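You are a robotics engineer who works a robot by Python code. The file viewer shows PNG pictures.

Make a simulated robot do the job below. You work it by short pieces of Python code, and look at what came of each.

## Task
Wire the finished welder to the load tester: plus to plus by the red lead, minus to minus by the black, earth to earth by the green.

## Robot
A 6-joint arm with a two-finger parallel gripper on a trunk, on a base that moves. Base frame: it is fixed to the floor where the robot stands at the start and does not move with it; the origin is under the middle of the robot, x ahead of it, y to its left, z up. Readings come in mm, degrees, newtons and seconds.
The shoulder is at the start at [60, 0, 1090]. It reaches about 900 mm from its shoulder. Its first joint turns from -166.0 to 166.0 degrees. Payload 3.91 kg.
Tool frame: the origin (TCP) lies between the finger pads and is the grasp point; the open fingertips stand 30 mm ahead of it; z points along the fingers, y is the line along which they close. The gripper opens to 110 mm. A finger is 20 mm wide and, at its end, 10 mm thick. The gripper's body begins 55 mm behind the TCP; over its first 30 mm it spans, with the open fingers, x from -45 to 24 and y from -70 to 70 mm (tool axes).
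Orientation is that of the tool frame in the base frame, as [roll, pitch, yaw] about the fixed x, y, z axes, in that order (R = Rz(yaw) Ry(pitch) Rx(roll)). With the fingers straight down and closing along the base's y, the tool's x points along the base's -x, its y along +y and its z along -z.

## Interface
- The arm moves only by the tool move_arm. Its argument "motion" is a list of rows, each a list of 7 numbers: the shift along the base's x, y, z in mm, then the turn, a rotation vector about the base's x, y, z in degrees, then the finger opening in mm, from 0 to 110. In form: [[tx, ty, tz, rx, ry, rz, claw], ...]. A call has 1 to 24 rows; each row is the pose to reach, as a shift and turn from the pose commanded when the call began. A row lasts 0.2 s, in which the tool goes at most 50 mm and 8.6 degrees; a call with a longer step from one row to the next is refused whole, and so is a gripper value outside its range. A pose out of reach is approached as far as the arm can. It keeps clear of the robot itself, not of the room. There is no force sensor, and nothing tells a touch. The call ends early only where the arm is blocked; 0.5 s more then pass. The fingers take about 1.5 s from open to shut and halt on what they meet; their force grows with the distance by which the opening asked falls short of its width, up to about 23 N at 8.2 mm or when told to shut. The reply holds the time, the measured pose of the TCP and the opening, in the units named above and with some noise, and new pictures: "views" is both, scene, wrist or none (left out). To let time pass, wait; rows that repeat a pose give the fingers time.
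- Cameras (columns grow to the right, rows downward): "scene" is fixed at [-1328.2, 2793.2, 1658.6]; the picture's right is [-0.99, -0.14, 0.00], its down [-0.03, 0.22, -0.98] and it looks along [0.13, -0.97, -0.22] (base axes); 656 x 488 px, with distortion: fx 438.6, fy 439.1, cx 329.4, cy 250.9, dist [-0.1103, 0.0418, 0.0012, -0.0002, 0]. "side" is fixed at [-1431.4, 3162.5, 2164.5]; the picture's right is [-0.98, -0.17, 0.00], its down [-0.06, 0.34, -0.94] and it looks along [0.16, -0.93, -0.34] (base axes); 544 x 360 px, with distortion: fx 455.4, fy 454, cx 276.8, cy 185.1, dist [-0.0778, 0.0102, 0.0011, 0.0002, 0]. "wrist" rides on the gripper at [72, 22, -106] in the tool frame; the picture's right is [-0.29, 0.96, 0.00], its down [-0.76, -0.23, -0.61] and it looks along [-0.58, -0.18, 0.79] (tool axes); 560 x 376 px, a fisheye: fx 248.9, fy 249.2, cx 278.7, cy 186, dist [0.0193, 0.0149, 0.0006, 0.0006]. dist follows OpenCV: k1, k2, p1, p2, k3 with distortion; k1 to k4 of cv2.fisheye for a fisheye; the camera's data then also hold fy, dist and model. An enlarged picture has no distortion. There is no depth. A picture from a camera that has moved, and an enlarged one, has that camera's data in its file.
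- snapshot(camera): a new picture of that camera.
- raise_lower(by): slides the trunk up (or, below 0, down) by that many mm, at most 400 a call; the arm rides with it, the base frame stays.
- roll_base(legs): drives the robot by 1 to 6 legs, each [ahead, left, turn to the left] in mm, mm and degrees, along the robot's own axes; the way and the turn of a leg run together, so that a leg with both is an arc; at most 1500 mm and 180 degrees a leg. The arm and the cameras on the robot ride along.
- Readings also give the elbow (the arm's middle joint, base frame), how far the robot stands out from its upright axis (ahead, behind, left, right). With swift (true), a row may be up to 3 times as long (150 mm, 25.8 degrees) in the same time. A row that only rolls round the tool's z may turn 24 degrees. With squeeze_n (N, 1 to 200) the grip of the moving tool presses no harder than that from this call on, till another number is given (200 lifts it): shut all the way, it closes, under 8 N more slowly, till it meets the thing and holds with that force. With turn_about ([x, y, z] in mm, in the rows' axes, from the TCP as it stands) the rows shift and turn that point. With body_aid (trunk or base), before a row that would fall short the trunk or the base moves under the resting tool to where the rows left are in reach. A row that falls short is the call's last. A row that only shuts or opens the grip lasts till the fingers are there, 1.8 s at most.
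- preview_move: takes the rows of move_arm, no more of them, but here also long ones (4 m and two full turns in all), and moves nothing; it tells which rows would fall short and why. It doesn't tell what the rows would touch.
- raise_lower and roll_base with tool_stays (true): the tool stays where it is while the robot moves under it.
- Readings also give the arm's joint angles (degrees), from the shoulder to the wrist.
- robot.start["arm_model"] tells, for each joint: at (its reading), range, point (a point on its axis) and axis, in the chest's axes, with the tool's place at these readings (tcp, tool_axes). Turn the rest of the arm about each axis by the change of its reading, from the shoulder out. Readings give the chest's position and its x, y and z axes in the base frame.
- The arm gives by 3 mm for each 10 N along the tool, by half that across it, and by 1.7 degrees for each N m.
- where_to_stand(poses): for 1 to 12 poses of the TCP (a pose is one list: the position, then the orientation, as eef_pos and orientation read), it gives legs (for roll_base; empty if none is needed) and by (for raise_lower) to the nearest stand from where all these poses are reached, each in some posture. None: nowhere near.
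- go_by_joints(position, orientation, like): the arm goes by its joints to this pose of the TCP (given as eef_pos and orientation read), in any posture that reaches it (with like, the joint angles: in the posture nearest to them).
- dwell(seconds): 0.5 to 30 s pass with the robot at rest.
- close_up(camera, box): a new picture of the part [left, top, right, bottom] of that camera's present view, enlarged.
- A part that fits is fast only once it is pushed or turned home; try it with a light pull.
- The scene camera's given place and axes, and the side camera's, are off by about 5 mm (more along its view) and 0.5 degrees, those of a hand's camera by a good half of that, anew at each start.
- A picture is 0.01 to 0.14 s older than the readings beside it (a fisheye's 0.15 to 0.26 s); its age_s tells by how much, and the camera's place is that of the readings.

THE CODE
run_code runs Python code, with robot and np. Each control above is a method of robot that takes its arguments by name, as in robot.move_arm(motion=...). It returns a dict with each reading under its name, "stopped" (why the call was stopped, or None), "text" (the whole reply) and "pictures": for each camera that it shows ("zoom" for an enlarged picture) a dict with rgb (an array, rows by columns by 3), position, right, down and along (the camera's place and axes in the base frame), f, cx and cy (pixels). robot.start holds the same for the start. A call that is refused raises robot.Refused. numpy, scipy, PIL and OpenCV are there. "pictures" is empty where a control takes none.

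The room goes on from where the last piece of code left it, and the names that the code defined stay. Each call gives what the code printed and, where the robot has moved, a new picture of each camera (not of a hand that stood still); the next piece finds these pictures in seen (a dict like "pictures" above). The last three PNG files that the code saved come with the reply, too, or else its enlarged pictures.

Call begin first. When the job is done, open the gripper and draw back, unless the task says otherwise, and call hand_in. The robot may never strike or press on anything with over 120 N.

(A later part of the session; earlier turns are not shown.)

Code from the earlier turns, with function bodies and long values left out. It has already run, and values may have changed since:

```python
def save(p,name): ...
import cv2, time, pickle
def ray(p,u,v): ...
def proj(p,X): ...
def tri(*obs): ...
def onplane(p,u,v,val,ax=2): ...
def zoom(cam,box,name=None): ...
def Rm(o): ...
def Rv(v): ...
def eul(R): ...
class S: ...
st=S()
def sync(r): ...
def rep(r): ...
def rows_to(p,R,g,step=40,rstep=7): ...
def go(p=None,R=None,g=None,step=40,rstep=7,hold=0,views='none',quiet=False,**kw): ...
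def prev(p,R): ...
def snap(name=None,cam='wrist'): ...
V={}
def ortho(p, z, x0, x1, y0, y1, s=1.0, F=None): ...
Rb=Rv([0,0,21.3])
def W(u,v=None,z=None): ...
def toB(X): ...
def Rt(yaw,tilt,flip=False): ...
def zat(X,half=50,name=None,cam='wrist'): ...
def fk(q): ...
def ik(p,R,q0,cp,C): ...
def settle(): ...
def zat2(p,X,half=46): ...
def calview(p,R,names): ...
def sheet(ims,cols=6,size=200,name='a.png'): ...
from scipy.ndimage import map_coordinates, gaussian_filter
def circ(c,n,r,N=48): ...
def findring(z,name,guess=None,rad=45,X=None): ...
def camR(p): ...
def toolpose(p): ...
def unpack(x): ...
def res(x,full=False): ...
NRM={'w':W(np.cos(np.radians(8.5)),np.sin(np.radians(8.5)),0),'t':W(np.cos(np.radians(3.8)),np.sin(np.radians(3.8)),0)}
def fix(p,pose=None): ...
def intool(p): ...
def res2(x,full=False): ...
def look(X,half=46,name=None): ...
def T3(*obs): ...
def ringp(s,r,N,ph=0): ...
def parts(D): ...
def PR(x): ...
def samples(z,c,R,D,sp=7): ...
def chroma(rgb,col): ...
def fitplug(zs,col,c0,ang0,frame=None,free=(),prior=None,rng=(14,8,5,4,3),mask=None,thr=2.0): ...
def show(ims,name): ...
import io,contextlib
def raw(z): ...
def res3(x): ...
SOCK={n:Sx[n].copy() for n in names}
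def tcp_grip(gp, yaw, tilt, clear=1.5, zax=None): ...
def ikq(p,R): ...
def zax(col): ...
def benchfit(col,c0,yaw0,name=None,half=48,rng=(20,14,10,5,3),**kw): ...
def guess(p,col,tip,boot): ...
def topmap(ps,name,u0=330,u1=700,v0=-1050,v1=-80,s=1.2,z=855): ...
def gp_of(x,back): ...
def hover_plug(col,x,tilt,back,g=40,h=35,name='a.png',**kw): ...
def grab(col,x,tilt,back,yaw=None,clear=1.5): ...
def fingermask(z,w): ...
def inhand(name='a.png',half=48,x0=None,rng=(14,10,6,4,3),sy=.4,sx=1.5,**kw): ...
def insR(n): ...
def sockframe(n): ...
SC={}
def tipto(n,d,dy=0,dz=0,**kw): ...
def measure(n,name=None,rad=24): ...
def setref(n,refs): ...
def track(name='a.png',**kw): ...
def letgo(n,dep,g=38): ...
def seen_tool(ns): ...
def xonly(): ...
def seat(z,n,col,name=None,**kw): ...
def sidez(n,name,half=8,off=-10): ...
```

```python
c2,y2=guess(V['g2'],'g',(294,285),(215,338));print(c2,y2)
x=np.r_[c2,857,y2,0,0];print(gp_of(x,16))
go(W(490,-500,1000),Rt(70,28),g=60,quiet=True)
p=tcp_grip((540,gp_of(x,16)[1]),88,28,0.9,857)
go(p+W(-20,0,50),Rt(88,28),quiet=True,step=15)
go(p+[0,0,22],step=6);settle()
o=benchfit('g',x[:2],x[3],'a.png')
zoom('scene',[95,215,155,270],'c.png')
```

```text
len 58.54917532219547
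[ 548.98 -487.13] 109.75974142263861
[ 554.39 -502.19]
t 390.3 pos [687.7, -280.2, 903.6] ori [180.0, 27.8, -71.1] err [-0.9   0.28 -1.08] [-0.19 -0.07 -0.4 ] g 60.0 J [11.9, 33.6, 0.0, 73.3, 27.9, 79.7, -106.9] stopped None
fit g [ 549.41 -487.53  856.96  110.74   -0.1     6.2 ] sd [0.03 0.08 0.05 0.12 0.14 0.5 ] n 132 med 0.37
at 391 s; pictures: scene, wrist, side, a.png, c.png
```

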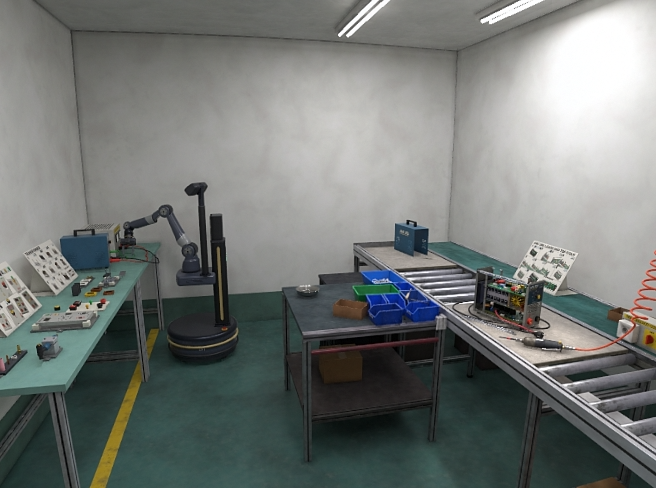

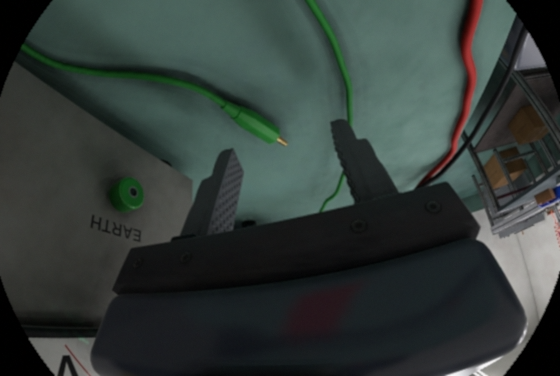

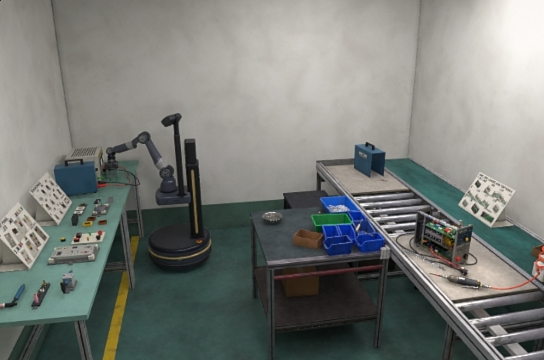

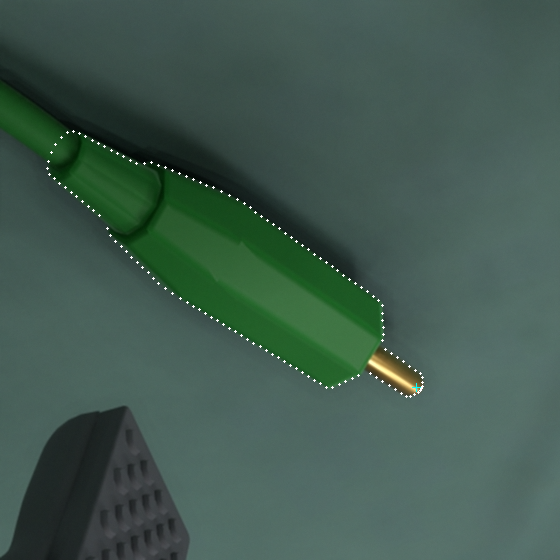

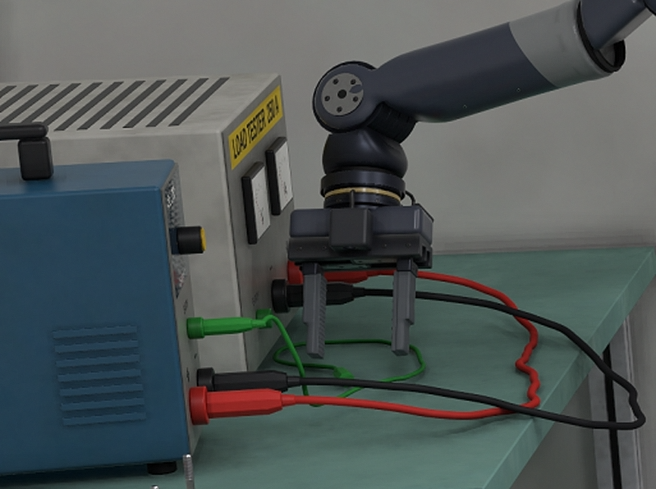

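```python
go(p+[0,0,8],step=5,quiet=True);go(p,step=3);settle();snap('c.png')
for g in (52,44,36,28,22,17): go(g=g,hold=1,quiet=True)
settle();look(W(540,-505,857),50,'b.png')
go(g=0,hold=1)
st.tilt=28;st.col='g';st.HF=Rt(0,28).T@Rb
a_=Rv([0,0,88]);st.c0=np.r_[(a_.T@(np.r_[540,gp_of(x,16)[1],0]-toB(p)))[0]+16,0,857-p[2]];print(st.c0)
settle();o=inhand('a.png',half=40,rng=(24,20,14,10,6,4,3))
```

```text
t 392.8 pos [687.6, -280.0, 882.3] ori [180.0, 27.9, -70.5] err [-1.    0.48 -0.38] [-0.09 -0.03  0.2 ] g 60.0 J [12.0, 35.1, 0.0, 74.9, 28.1, 77.2, -108.8] stopped None
t 405.2 pos [687.4, -279.9, 881.3] ori [179.9, 28.2, -70.6] err [-1.2   0.58 -1.38] [0.16 0.15 0.15] g 11.8 J [12.1, 35.2, 0.0, 74.9, 28.4, 77.4, -109.0] stopped None
[ 25.27   0.   -25.68]
fit g [ 16.29   0.27 -25.26   1.17   0.86  -0.53] sd [0.29 0.05 0.16 0.09 0.29 0.66] n 87 med 0.34
tip in H [ 32.29   0.6  -25.02]
at 406 s; pictures: scene, wrist, side, c.png, b.png, a.png
```

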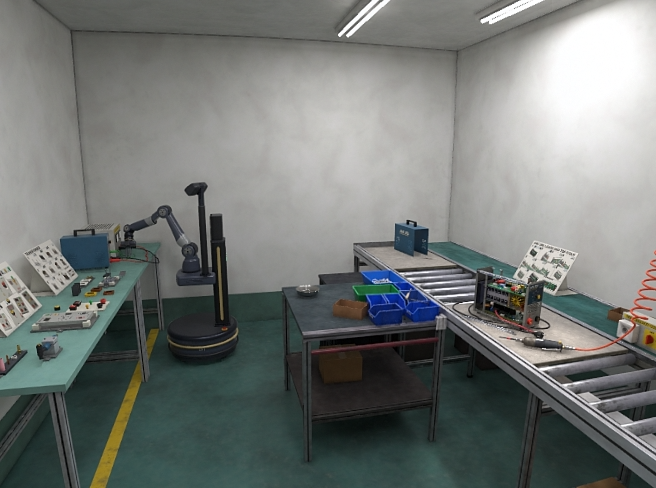

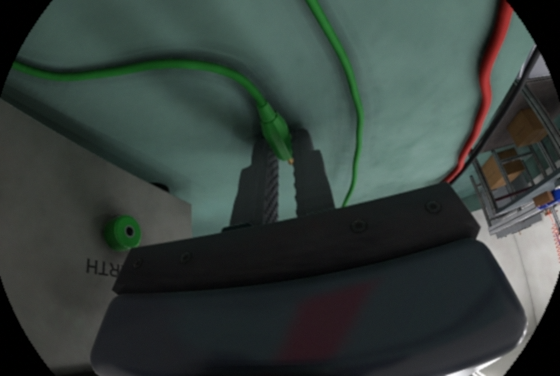

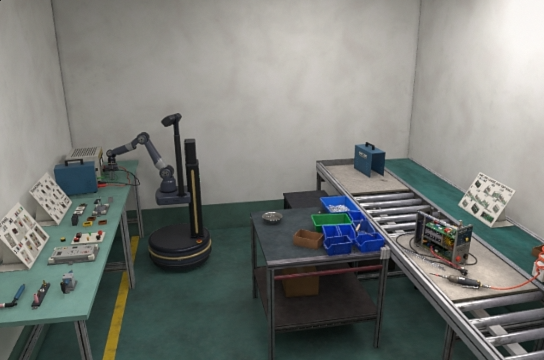

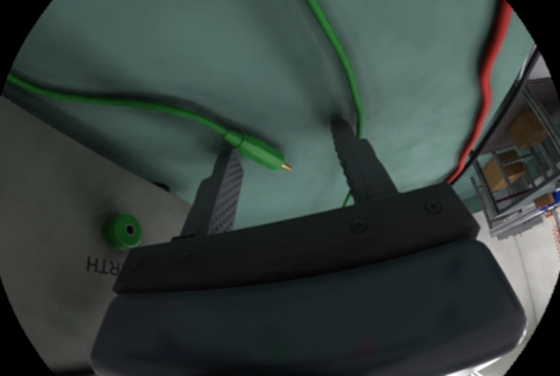

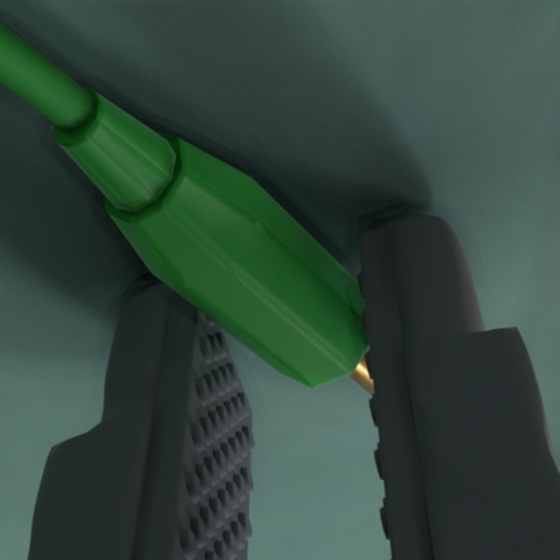

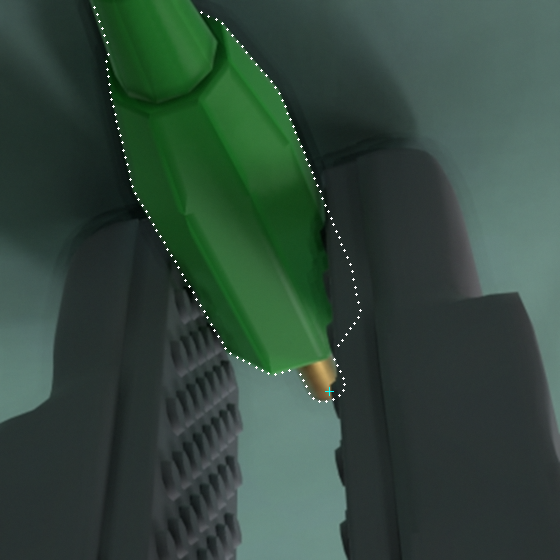

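```python
p1=p+W(-3,18,0)
go(p+[0,0,6],step=4,quiet=True);go(p1+[0,0,6],step=5,quiet=True);go(p1+[0,0,.5],step=3,quiet=True)
go(g=16,hold=2,quiet=True);settle()
fw=W(np.cos(np.radians(88)),np.sin(np.radians(88)),0)
look(st.p-[0,0,25],50,'b.png')
go(p1+[0,0,.5]-fw*10.5,step=2,quiet=True);settle()
look(st.p-[0,0,25],50,'c.png')
go(g=0,hold=1);settle()
o=inhand('a.png',half=40,rng=(24,20,14,10,6,4,3))
```

```text
t 413.1 pos [682.0, -274.4, 882.0] ori [-179.8, 28.1, -70.5] err [-0.73  0.31 -1.18] [ 0.15 -0.13  0.11] g 11.7 J [11.2, 34.2, 0.0, 76.2, 28.5, 76.4, -108.6] stopped None
fit g [ 17.22   0.32 -26.47   1.42   0.12   1.73] sd [0.28 0.06 0.16 0.1  0.31 0.72] n 85 med 0.33
tip in H [ 33.21   0.72 -26.44]
at 414 s; pictures: scene, wrist, side, b.png, c.png, a.png
```

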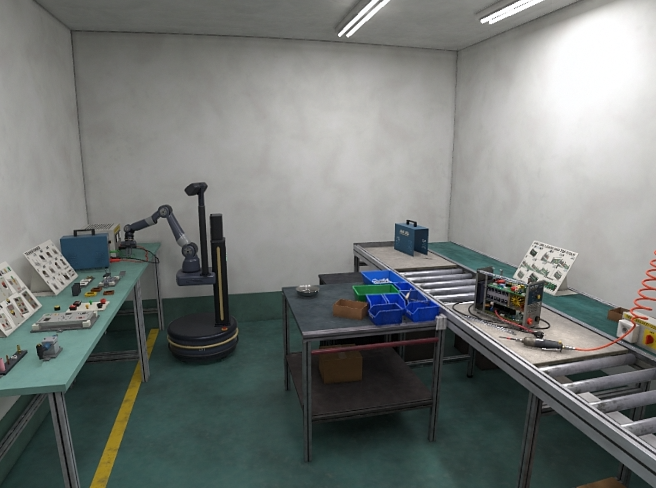

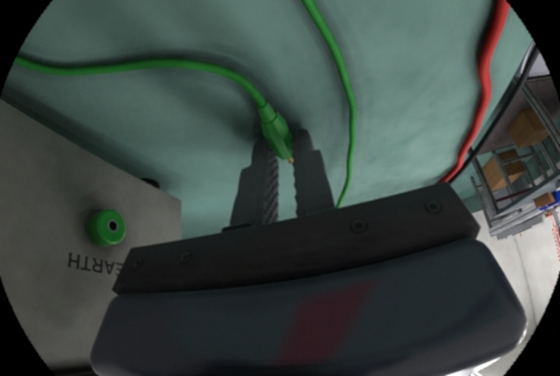

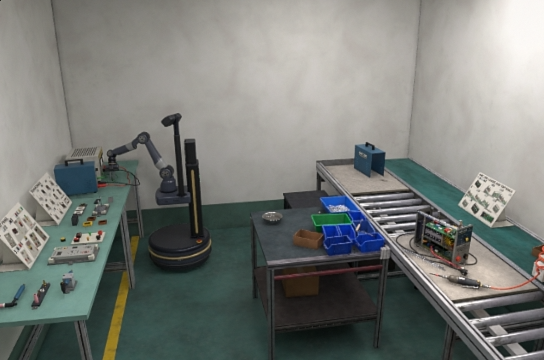

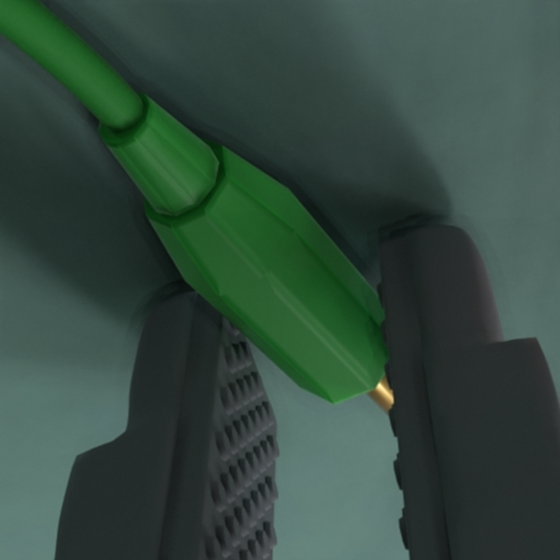

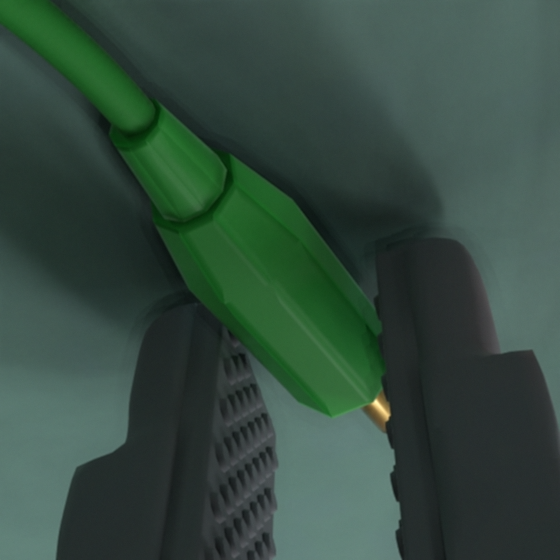

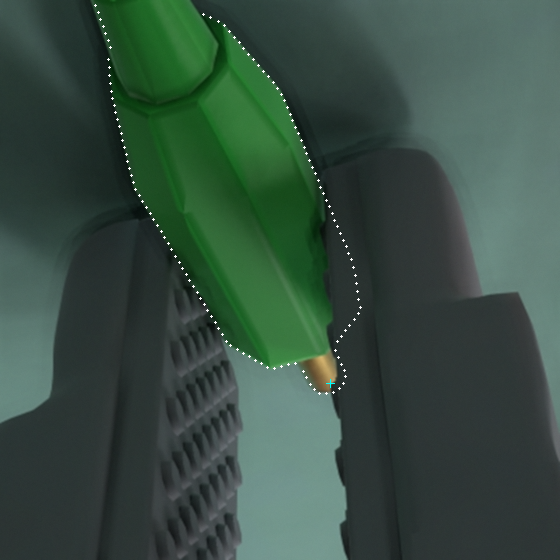

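```python
p2=tcp_grip((535,-435),88,28,1.2,857)
go(st.p+[0,0,8],step=4,quiet=True);go(p2+[0,0,8],step=6,quiet=True);go(p2,step=3,quiet=True)
go(g=20,hold=1,quiet=True);go(g=32,hold=2,quiet=True)
go(p2+[0,0,22],step=5);settle()
V['g3']=look(W(537,-450,857),60,'a.png')
```

```text
t 420.7 pos [658.4, -218.1, 904.3] ori [-180.0, 28.1, -70.7] err [-1.07  1.42 -0.68] [0.09 0.03 0.  ] g 31.8 J [4.1, 31.4, 0.0, 76.6, 29.1, 75.3, -101.0] stopped None
at 421 s; pictures: scene, wrist, side, a.png
```

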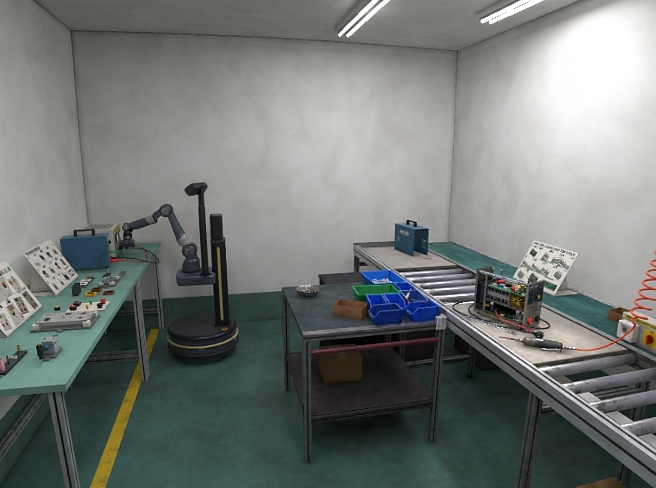

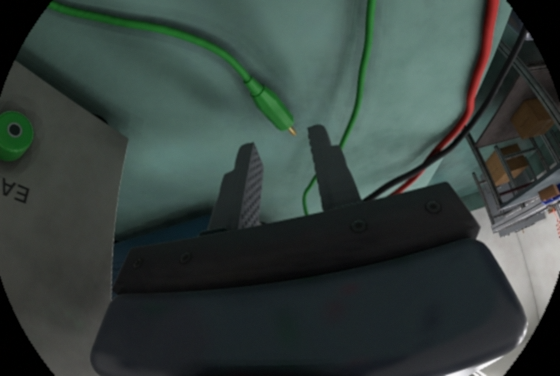

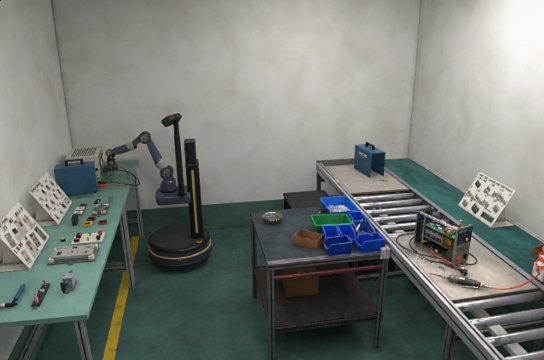

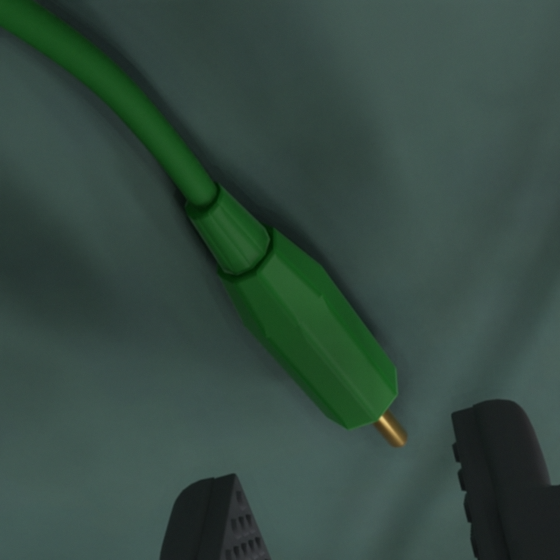

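```python
c2,y2=guess(V['g3'],'g',(401,441),(202,200));print(c2,y2)
o=benchfit('g',c2,y2,'b.png');x=o[0]
assert x[3]<104 and x[0]<540
grab('g',x,28,16.5,yaw=min(x[3],99),clear=0.8)
settle();o=inhand('a.png',half=40,rng=(20,14,10,6,4,3))
```

```text
len 61.24295854048285
[ 531.94 -427.23] 100.77254296619732
fit g [ 532.02 -427.35  856.96  100.33   -0.2     8.51] sd [0.03 0.08 0.05 0.08 0.13 0.7 ] n 128 med 0.41
t 422.9 pos [663.1, -225.6, 882.0] ori [179.9, 28.1, -60.1] err [-1.18  1.42 -0.58] [ 0.04  0.13 -0.35] g 31.8 J [4.9, 35.8, 0.0, 73.8, 27.7, 79.1, -111.6] stopped None
t 423.9 pos [663.6, -226.7, 882.2] ori [179.8, 28.0, -59.4] err [-0.68  0.32 -0.38] [-0.09  0.15  0.39] g 12.0 J [4.9, 35.9, 0.0, 73.6, 27.6, 79.5, -112.0] stopped None
expected in hand [ 25.84   0.   -25.58]
fit g [ 25.69   0.18 -25.69   0.43   0.4    0.91] sd [0.4  0.08 0.22 0.09 0.32 0.79] n 78 med 0.3
tip in H [ 41.69   0.3  -25.58]
at 425 s; pictures: scene, wrist, side, b.png, a.png
```

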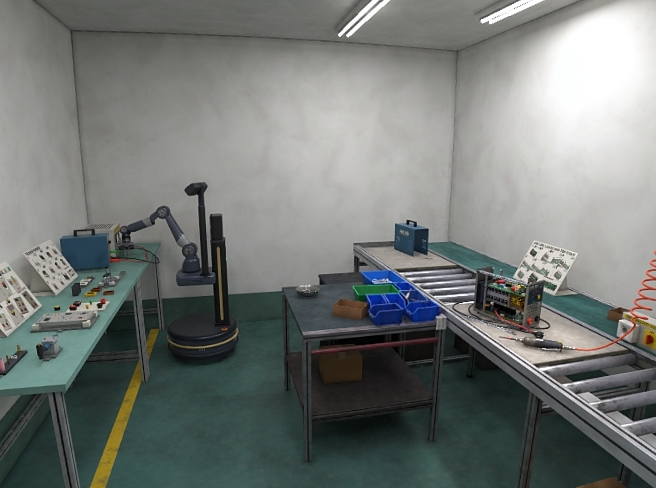

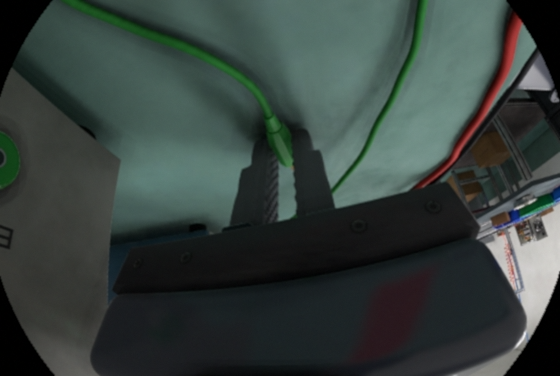

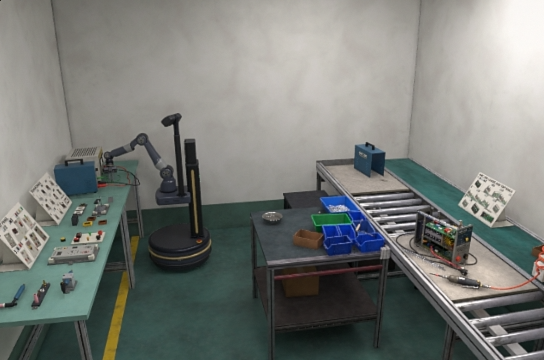

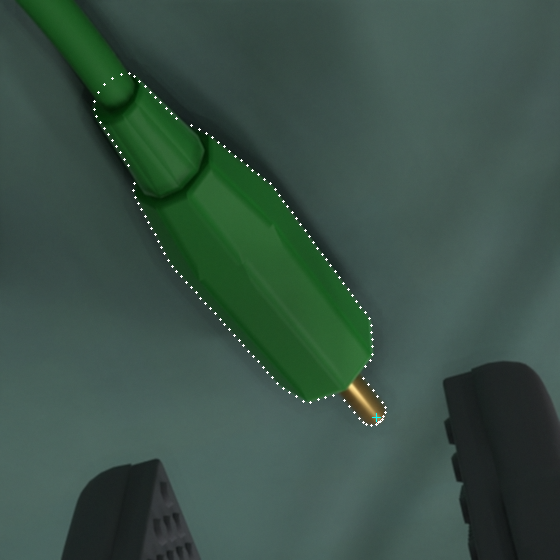

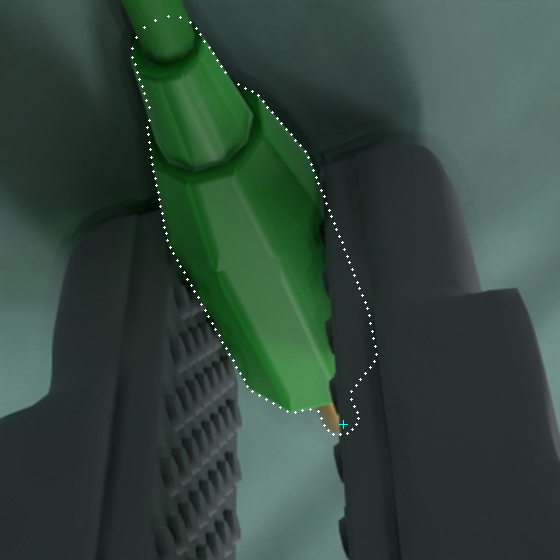

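```python
x_first=st.x.copy()
go(st.p+W(-10,0,50),step=8,quiet=True)
go(W(500,-470,935),Rt(30,28),step=8,quiet=True)
settle();o=inhand('a.png',half=40,x0=x_first,sx=.4)
tipto('tE',30,8,0,step=8);settle()
o=inhand('a.png',half=40,x0=x_first,sx=.4)
Xc,im=measure('tE','b.png')
zat(SOCK['tE']+W(-35,0,25),18,'c.png','scene')
```

```text
fit g [ 25.95   0.27 -26.     0.74   0.07   1.31] sd [0.3  0.07 0.17 0.11 0.28 0.84] n 71 med 0.53
tip in H [ 41.94   0.47 -25.98]
t 432.3 pos [700.7, -303.2, 929.2] ori [-179.9, 27.7, -155.8] err [-0.85  0.44 -1.72] [-0.17  0.17 -0.21] g 12.0 J [5.5, 17.8, 0.0, 90.9, 5.8, 44.1, -12.0] stopped None
fit g [ 26.11   0.27 -26.02   0.8    0.33   2.12] sd [0.31 0.08 0.18 0.11 0.28 0.95] n 74 med 0.5
tip in H [ 42.11   0.5  -25.93]
tE q 37 r 2.65 by readings [ 0.   -0.25  0.31] by command [ 2.18 -0.31  0.96] socket-tip [32.02 -8.34  0.91]
at 433 s; pictures: scene, wrist, side, a.png, b.png, c.png
```

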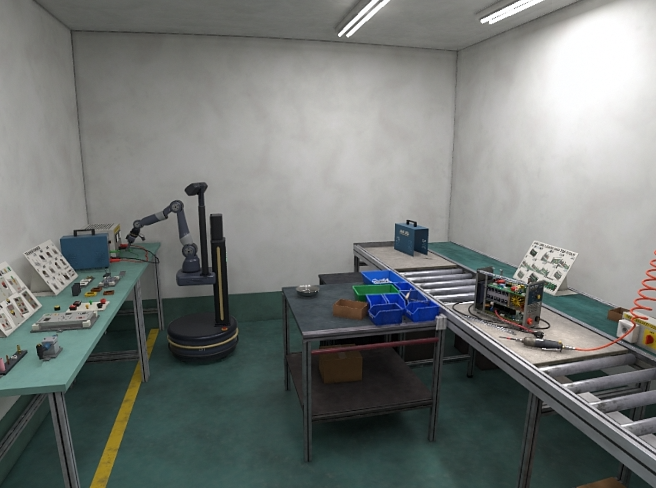

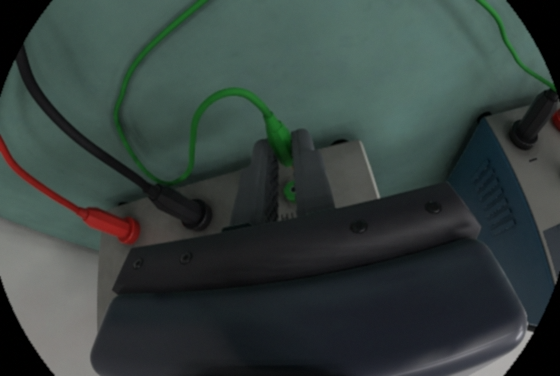

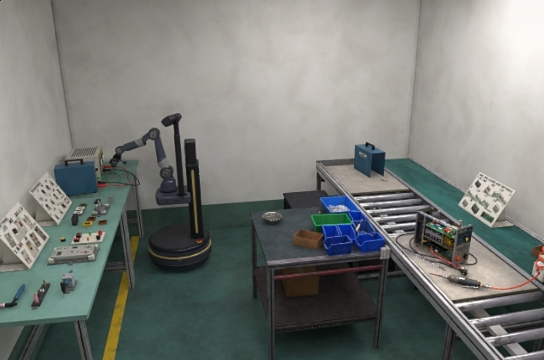

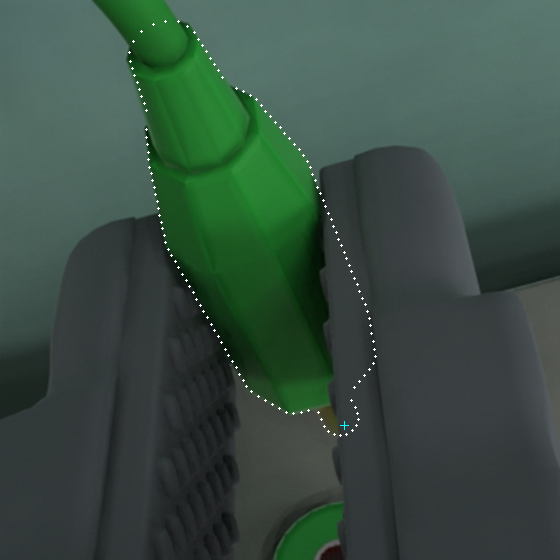

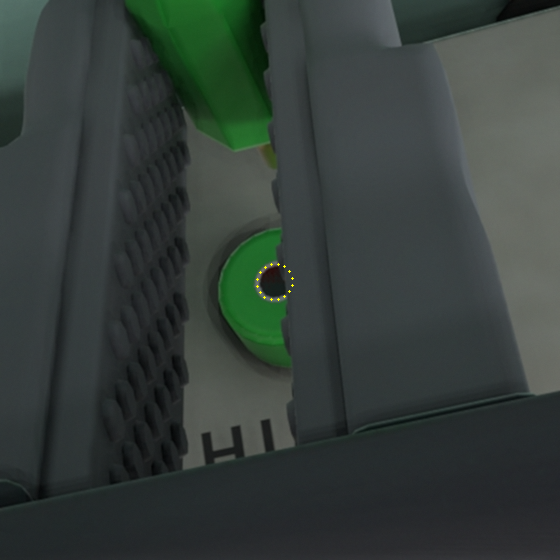

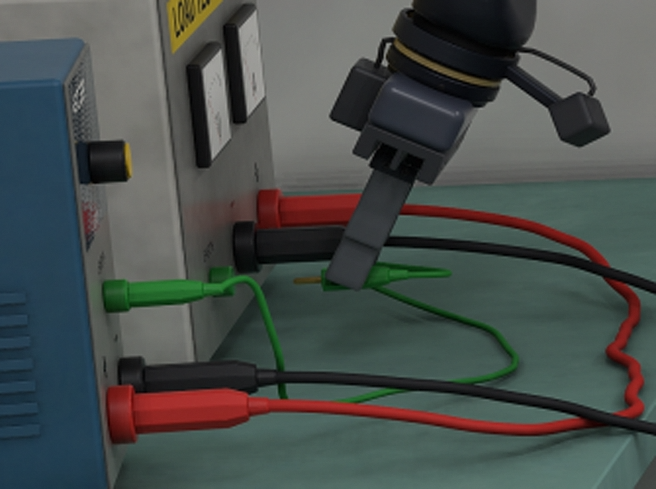

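```python
SC['tE']=Xc
tipto('tE',20,9,0,step=4,quiet=True);settle();Xc2,im=measure('tE','a.png')
tipto('tE',10,6,0,step=3,quiet=True);settle();Xc3,im=measure('tE','b.png')
SC['tE']=(Xc+2*Xc2+2*Xc3)/5
tipto('tE',4,0,0,step=2,quiet=True);settle()
z=zat(SOCK['tE']+W(14,0,0),8,'c.png','side')
z2=zat(SOCK['tE']+W(14,0,0),8,None,'scene')
show([cv2.resize(z['rgb'],(739,489)),z2['rgb']],'c.png')
```

```text
tE q 56 r 2.8 by readings [ 0.   -0.28 -0.64] by command [ 1.83 -0.4   0.24] socket-tip [19.65 -9.09 -0.72]
tE q 48 r 2.78 by readings [-0.    0.4   0.89] by command [1.21 0.05 0.58] socket-tip [ 9.03 -5.64 -0.38]
at 438 s; pictures: scene, wrist, side, a.png, b.png, c.png
```

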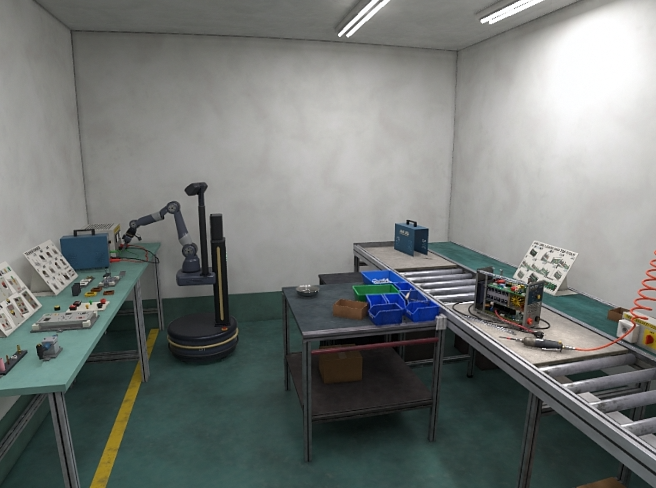

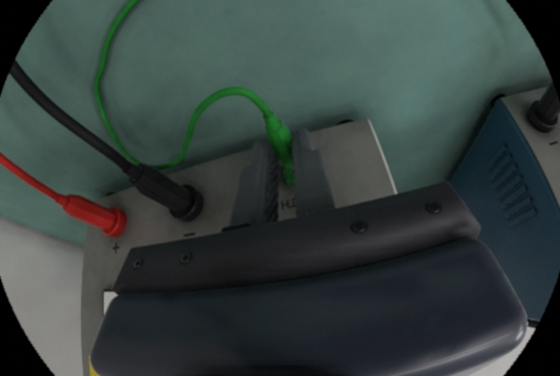

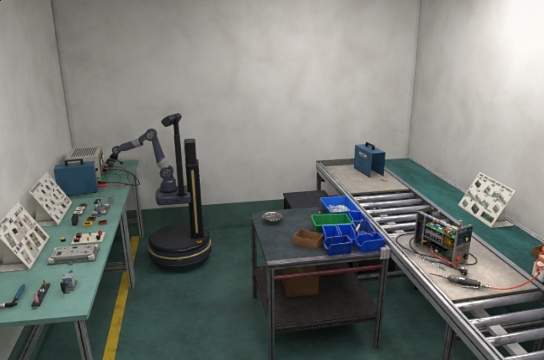

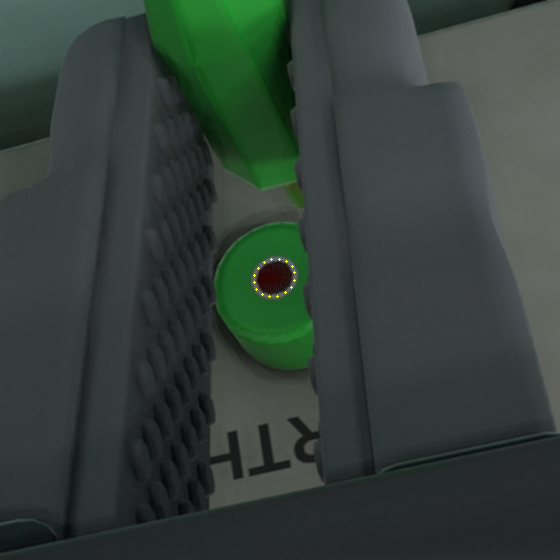

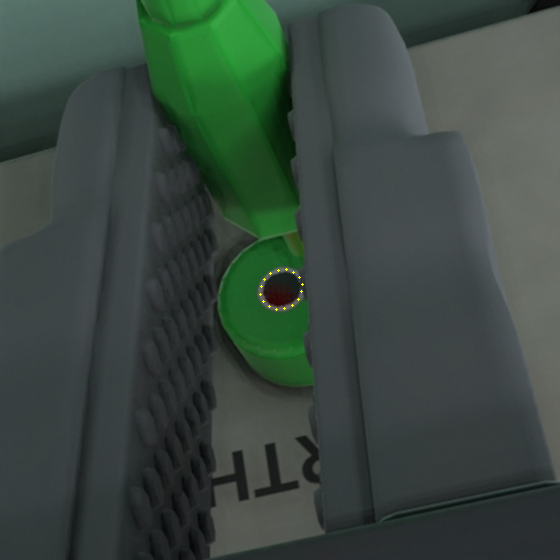

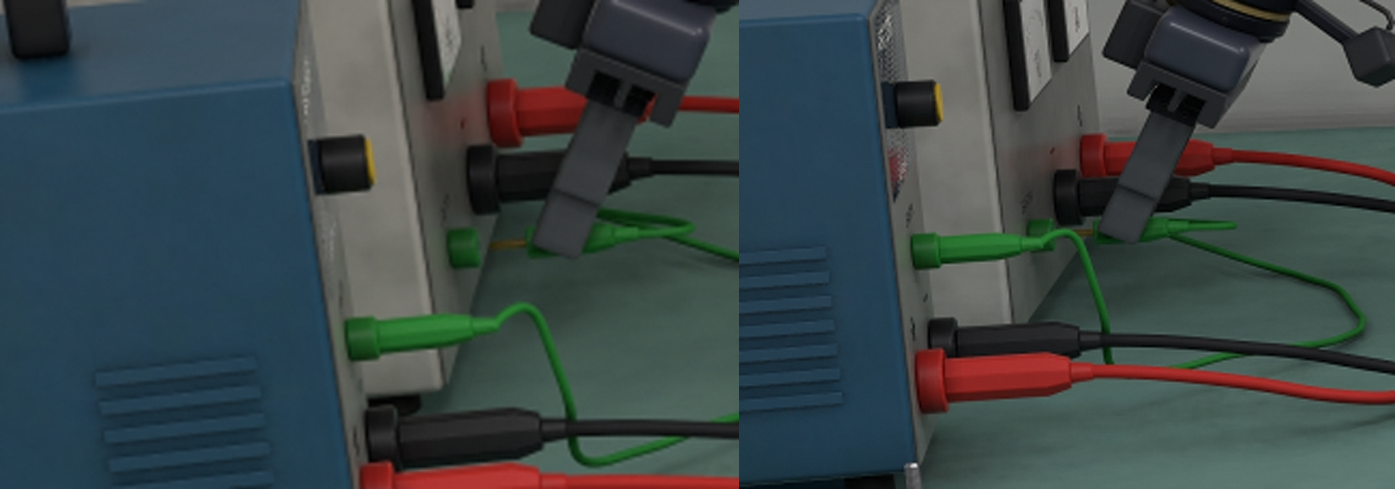

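```python
def minusray(X):
    s=fix(snap());z=fix(zat2(s,X,46));c=proj(z,X)[0].astype(int);g=gaussian_filter(z['rgb'].mean(2),1)
    x0,y0=c[0]-70,c[1]-40;w=g[y0:y0+62,x0:x0+140];m=(w<0.6*np.median(w)).astype(np.uint8)
    n,lab,stt,cen=cv2.connectedComponentsWithStats(m);k=1+np.argmin(np.linalg.norm(cen[1:]-[70,40],axis=1))
    return ray(intool(z),*(cen[k]+[x0,y0])),stt[k,4]
s=fix(snap());nn=NRM['t'];o_,d_=ray(s,190,234.5);XM=o_+d_*((SOCK['tE']+nn*13.5-o_)@nn)/(d_@nn)
(o_,d_),ar=minusray(XM);o_=st.p+st.R@o_;d_=st.R@d_;XMc=o_+d_*((SC['tE']+nn*13.5-o_)@nn)/(d_@nn);print(ar,toB(XM),toB(XMc))
def track2(name):
    settle();F=sockframe('tE')
    with contextlib.redirect_stdout(io.StringIO()):
        keep=(st.x,st.tip,st.ax);o=inhand(name,x0=st.x,half=40,sx=.8);xn=st.x;st.x,st.tip,st.ax=keep
    (o_,d_),ar=minusray(XM);o_=st.p+st.R@o_;d_=st.R@d_;M=np.eye(3)-np.outer(d_,d_);e=F[:,0]@M@(XMc-o_)/(F[:,0]@M@F[:,0])
    dep=(F.T@(st.p+st.R@st.tip-SC['tE']))[0]
    print('cmd %.1f seen %.1f'%(dep,dep+e),'area',ar,'reading-cmd',F.T@(np.array(st.last['eef_pos'])-st.p),'in hand',xn-st.x)
    sc=zat(SOCK['tE']+W(0,0,15),10,None,'side')['rgb'];sc=cv2.resize(sc,(int(sc.shape[1]*560/sc.shape[0]),560));show([o[4][0],sc],name)
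for d,nm in ((1.5,'a.png'),(4,'b.png'),(7,'c.png')):
    tipto('tE',-d,0,0,step=1,quiet=True);track2(nm)
    if (sockframe('tE').T@(np.array(st.last['eef_pos'])-st.p))[0]<-4: break
```

```text
866 [ 635.61 -638.16  932.32] [ 637.44 -640.9   931.66]
cmd 1.5 seen 0.8 area 896 reading-cmd [-0.35  1.16 -1.77] in hand [ 0.32 -0.1  -0.31 -0.07  0.18  0.  ]
cmd 4.0 seen 3.0 area 915 reading-cmd [-1.3   2.09 -1.17] in hand [ 0.27 -0.05 -0.26 -0.01  0.2   0.17]
cmd 7.0 seen 5.3 area 918 reading-cmd [-2.41  1.43  0.63] in hand [ 0.21 -0.01 -0.21  0.03  0.2   0.21]
at 443 s; pictures: scene, wrist, side, a.png, b.png, c.png
```

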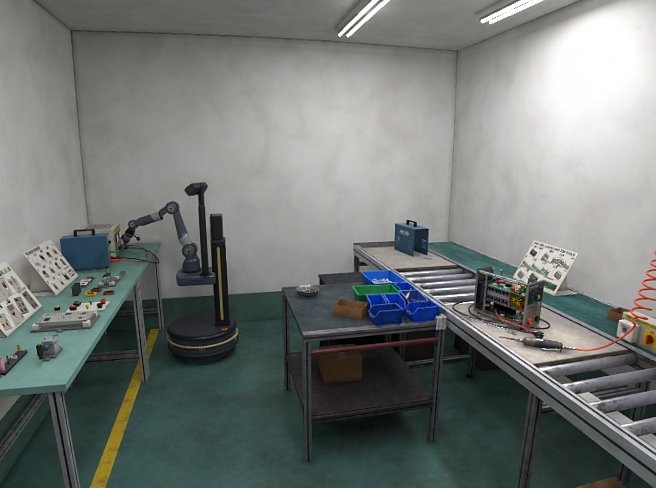

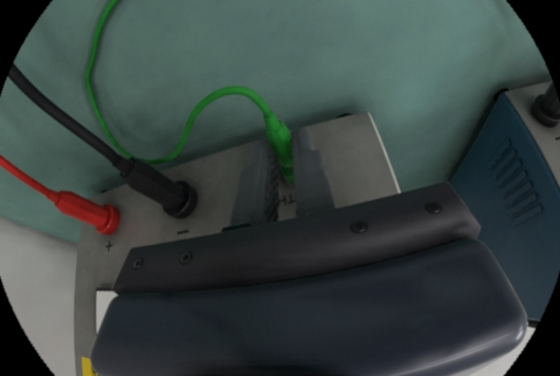

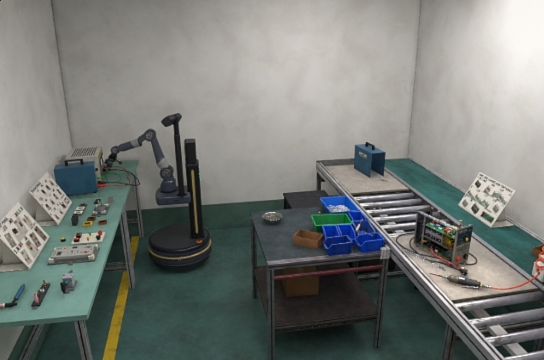

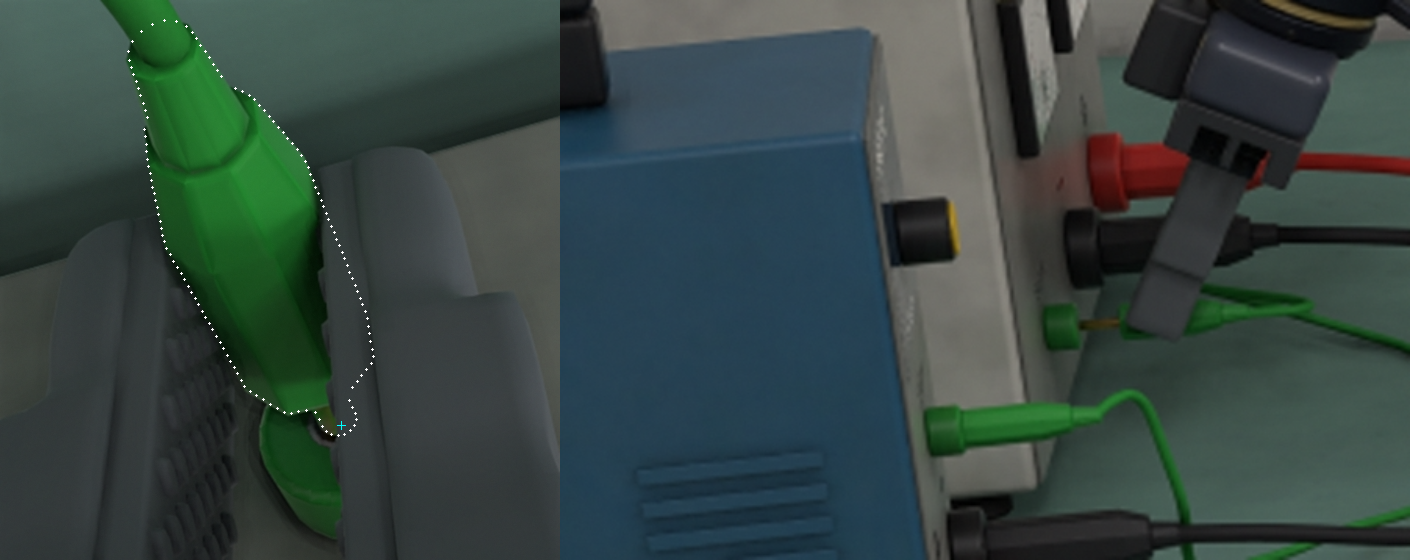

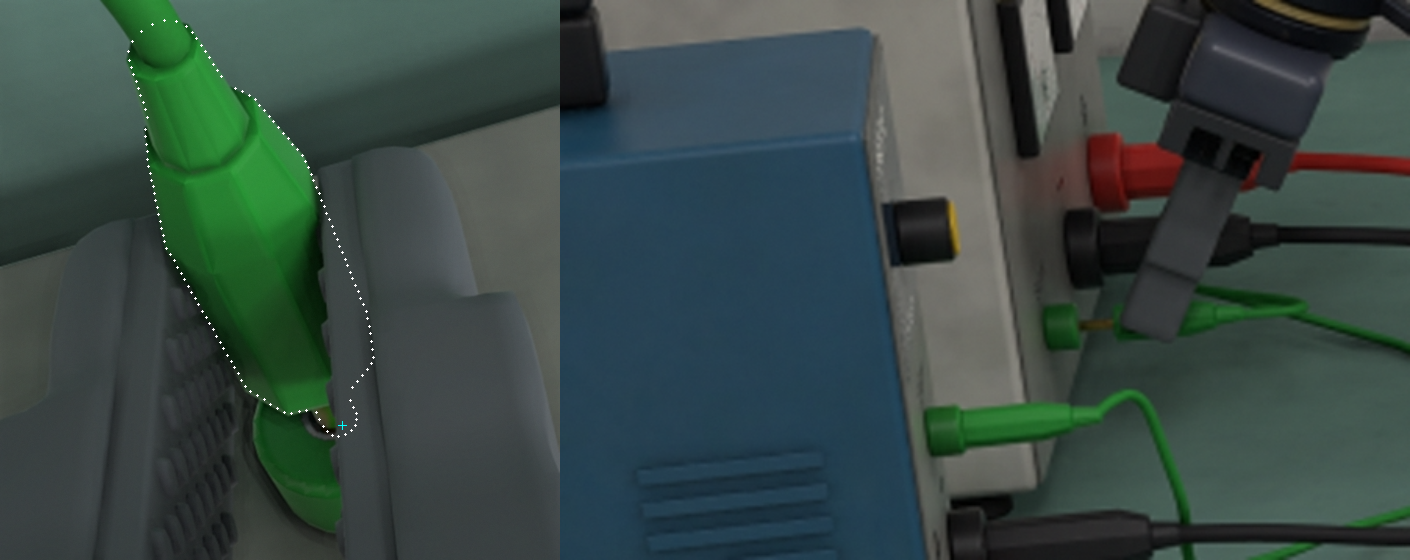

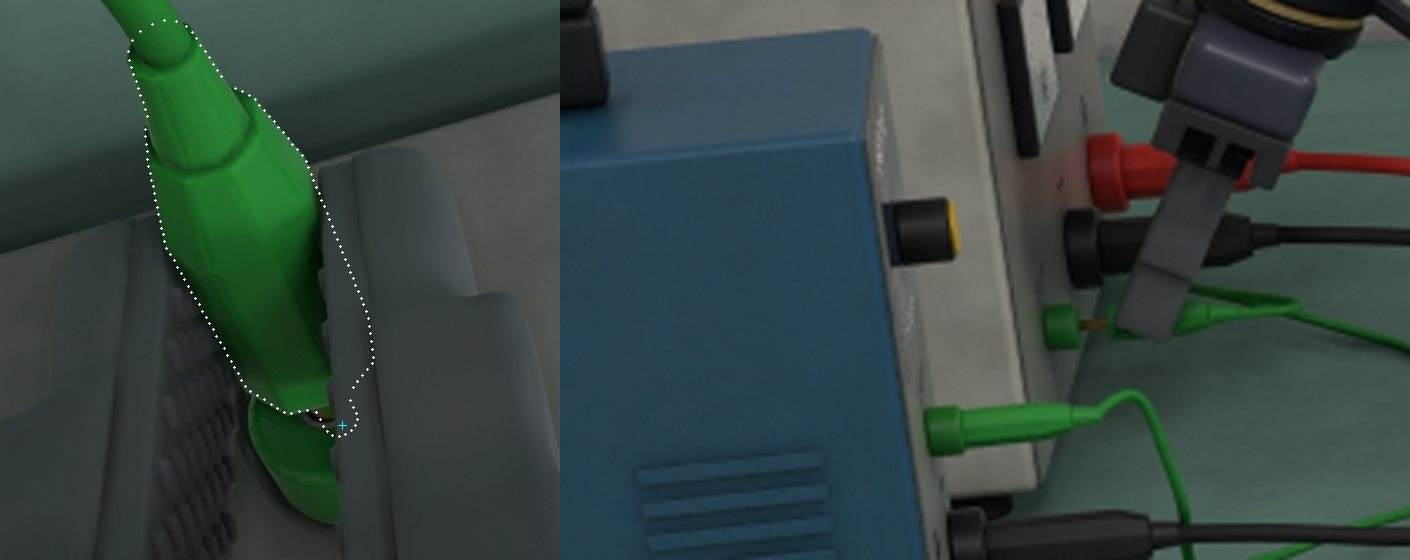

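```python
for d,nm in ((14,'a.png'),(18,'a.png'),(20,'b.png'),(21.5,'c.png')):
    tipto('tE',-d,0,0,step=1,quiet=True);track2(nm)
```

```text
cmd 14.0 seen 10.3 area 839 reading-cmd [-3.32  1.22 -0.57] in hand [ 0.4  -0.07 -0.34 -0.02  0.31  0.19]
cmd 18.0 seen 12.7 area 933 reading-cmd [-4.92  1.87 -0.67] in hand [ 0.52 -0.1  -0.33 -0.03  0.54  0.13]
cmd 20.0 seen 15.5 area 957 reading-cmd [-4.02  2.39  0.53] in hand [ 0.4  -0.21 -0.27 -0.26  0.53 -0.66]
cmd 21.5 seen 16.7 area 951 reading-cmd [-4.8   2.05 -0.47] in hand [ 0.36 -0.2  -0.32 -0.23  0.38 -0.78]
at 450 s; pictures: scene, wrist, side, a.png, b.png, c.png
```

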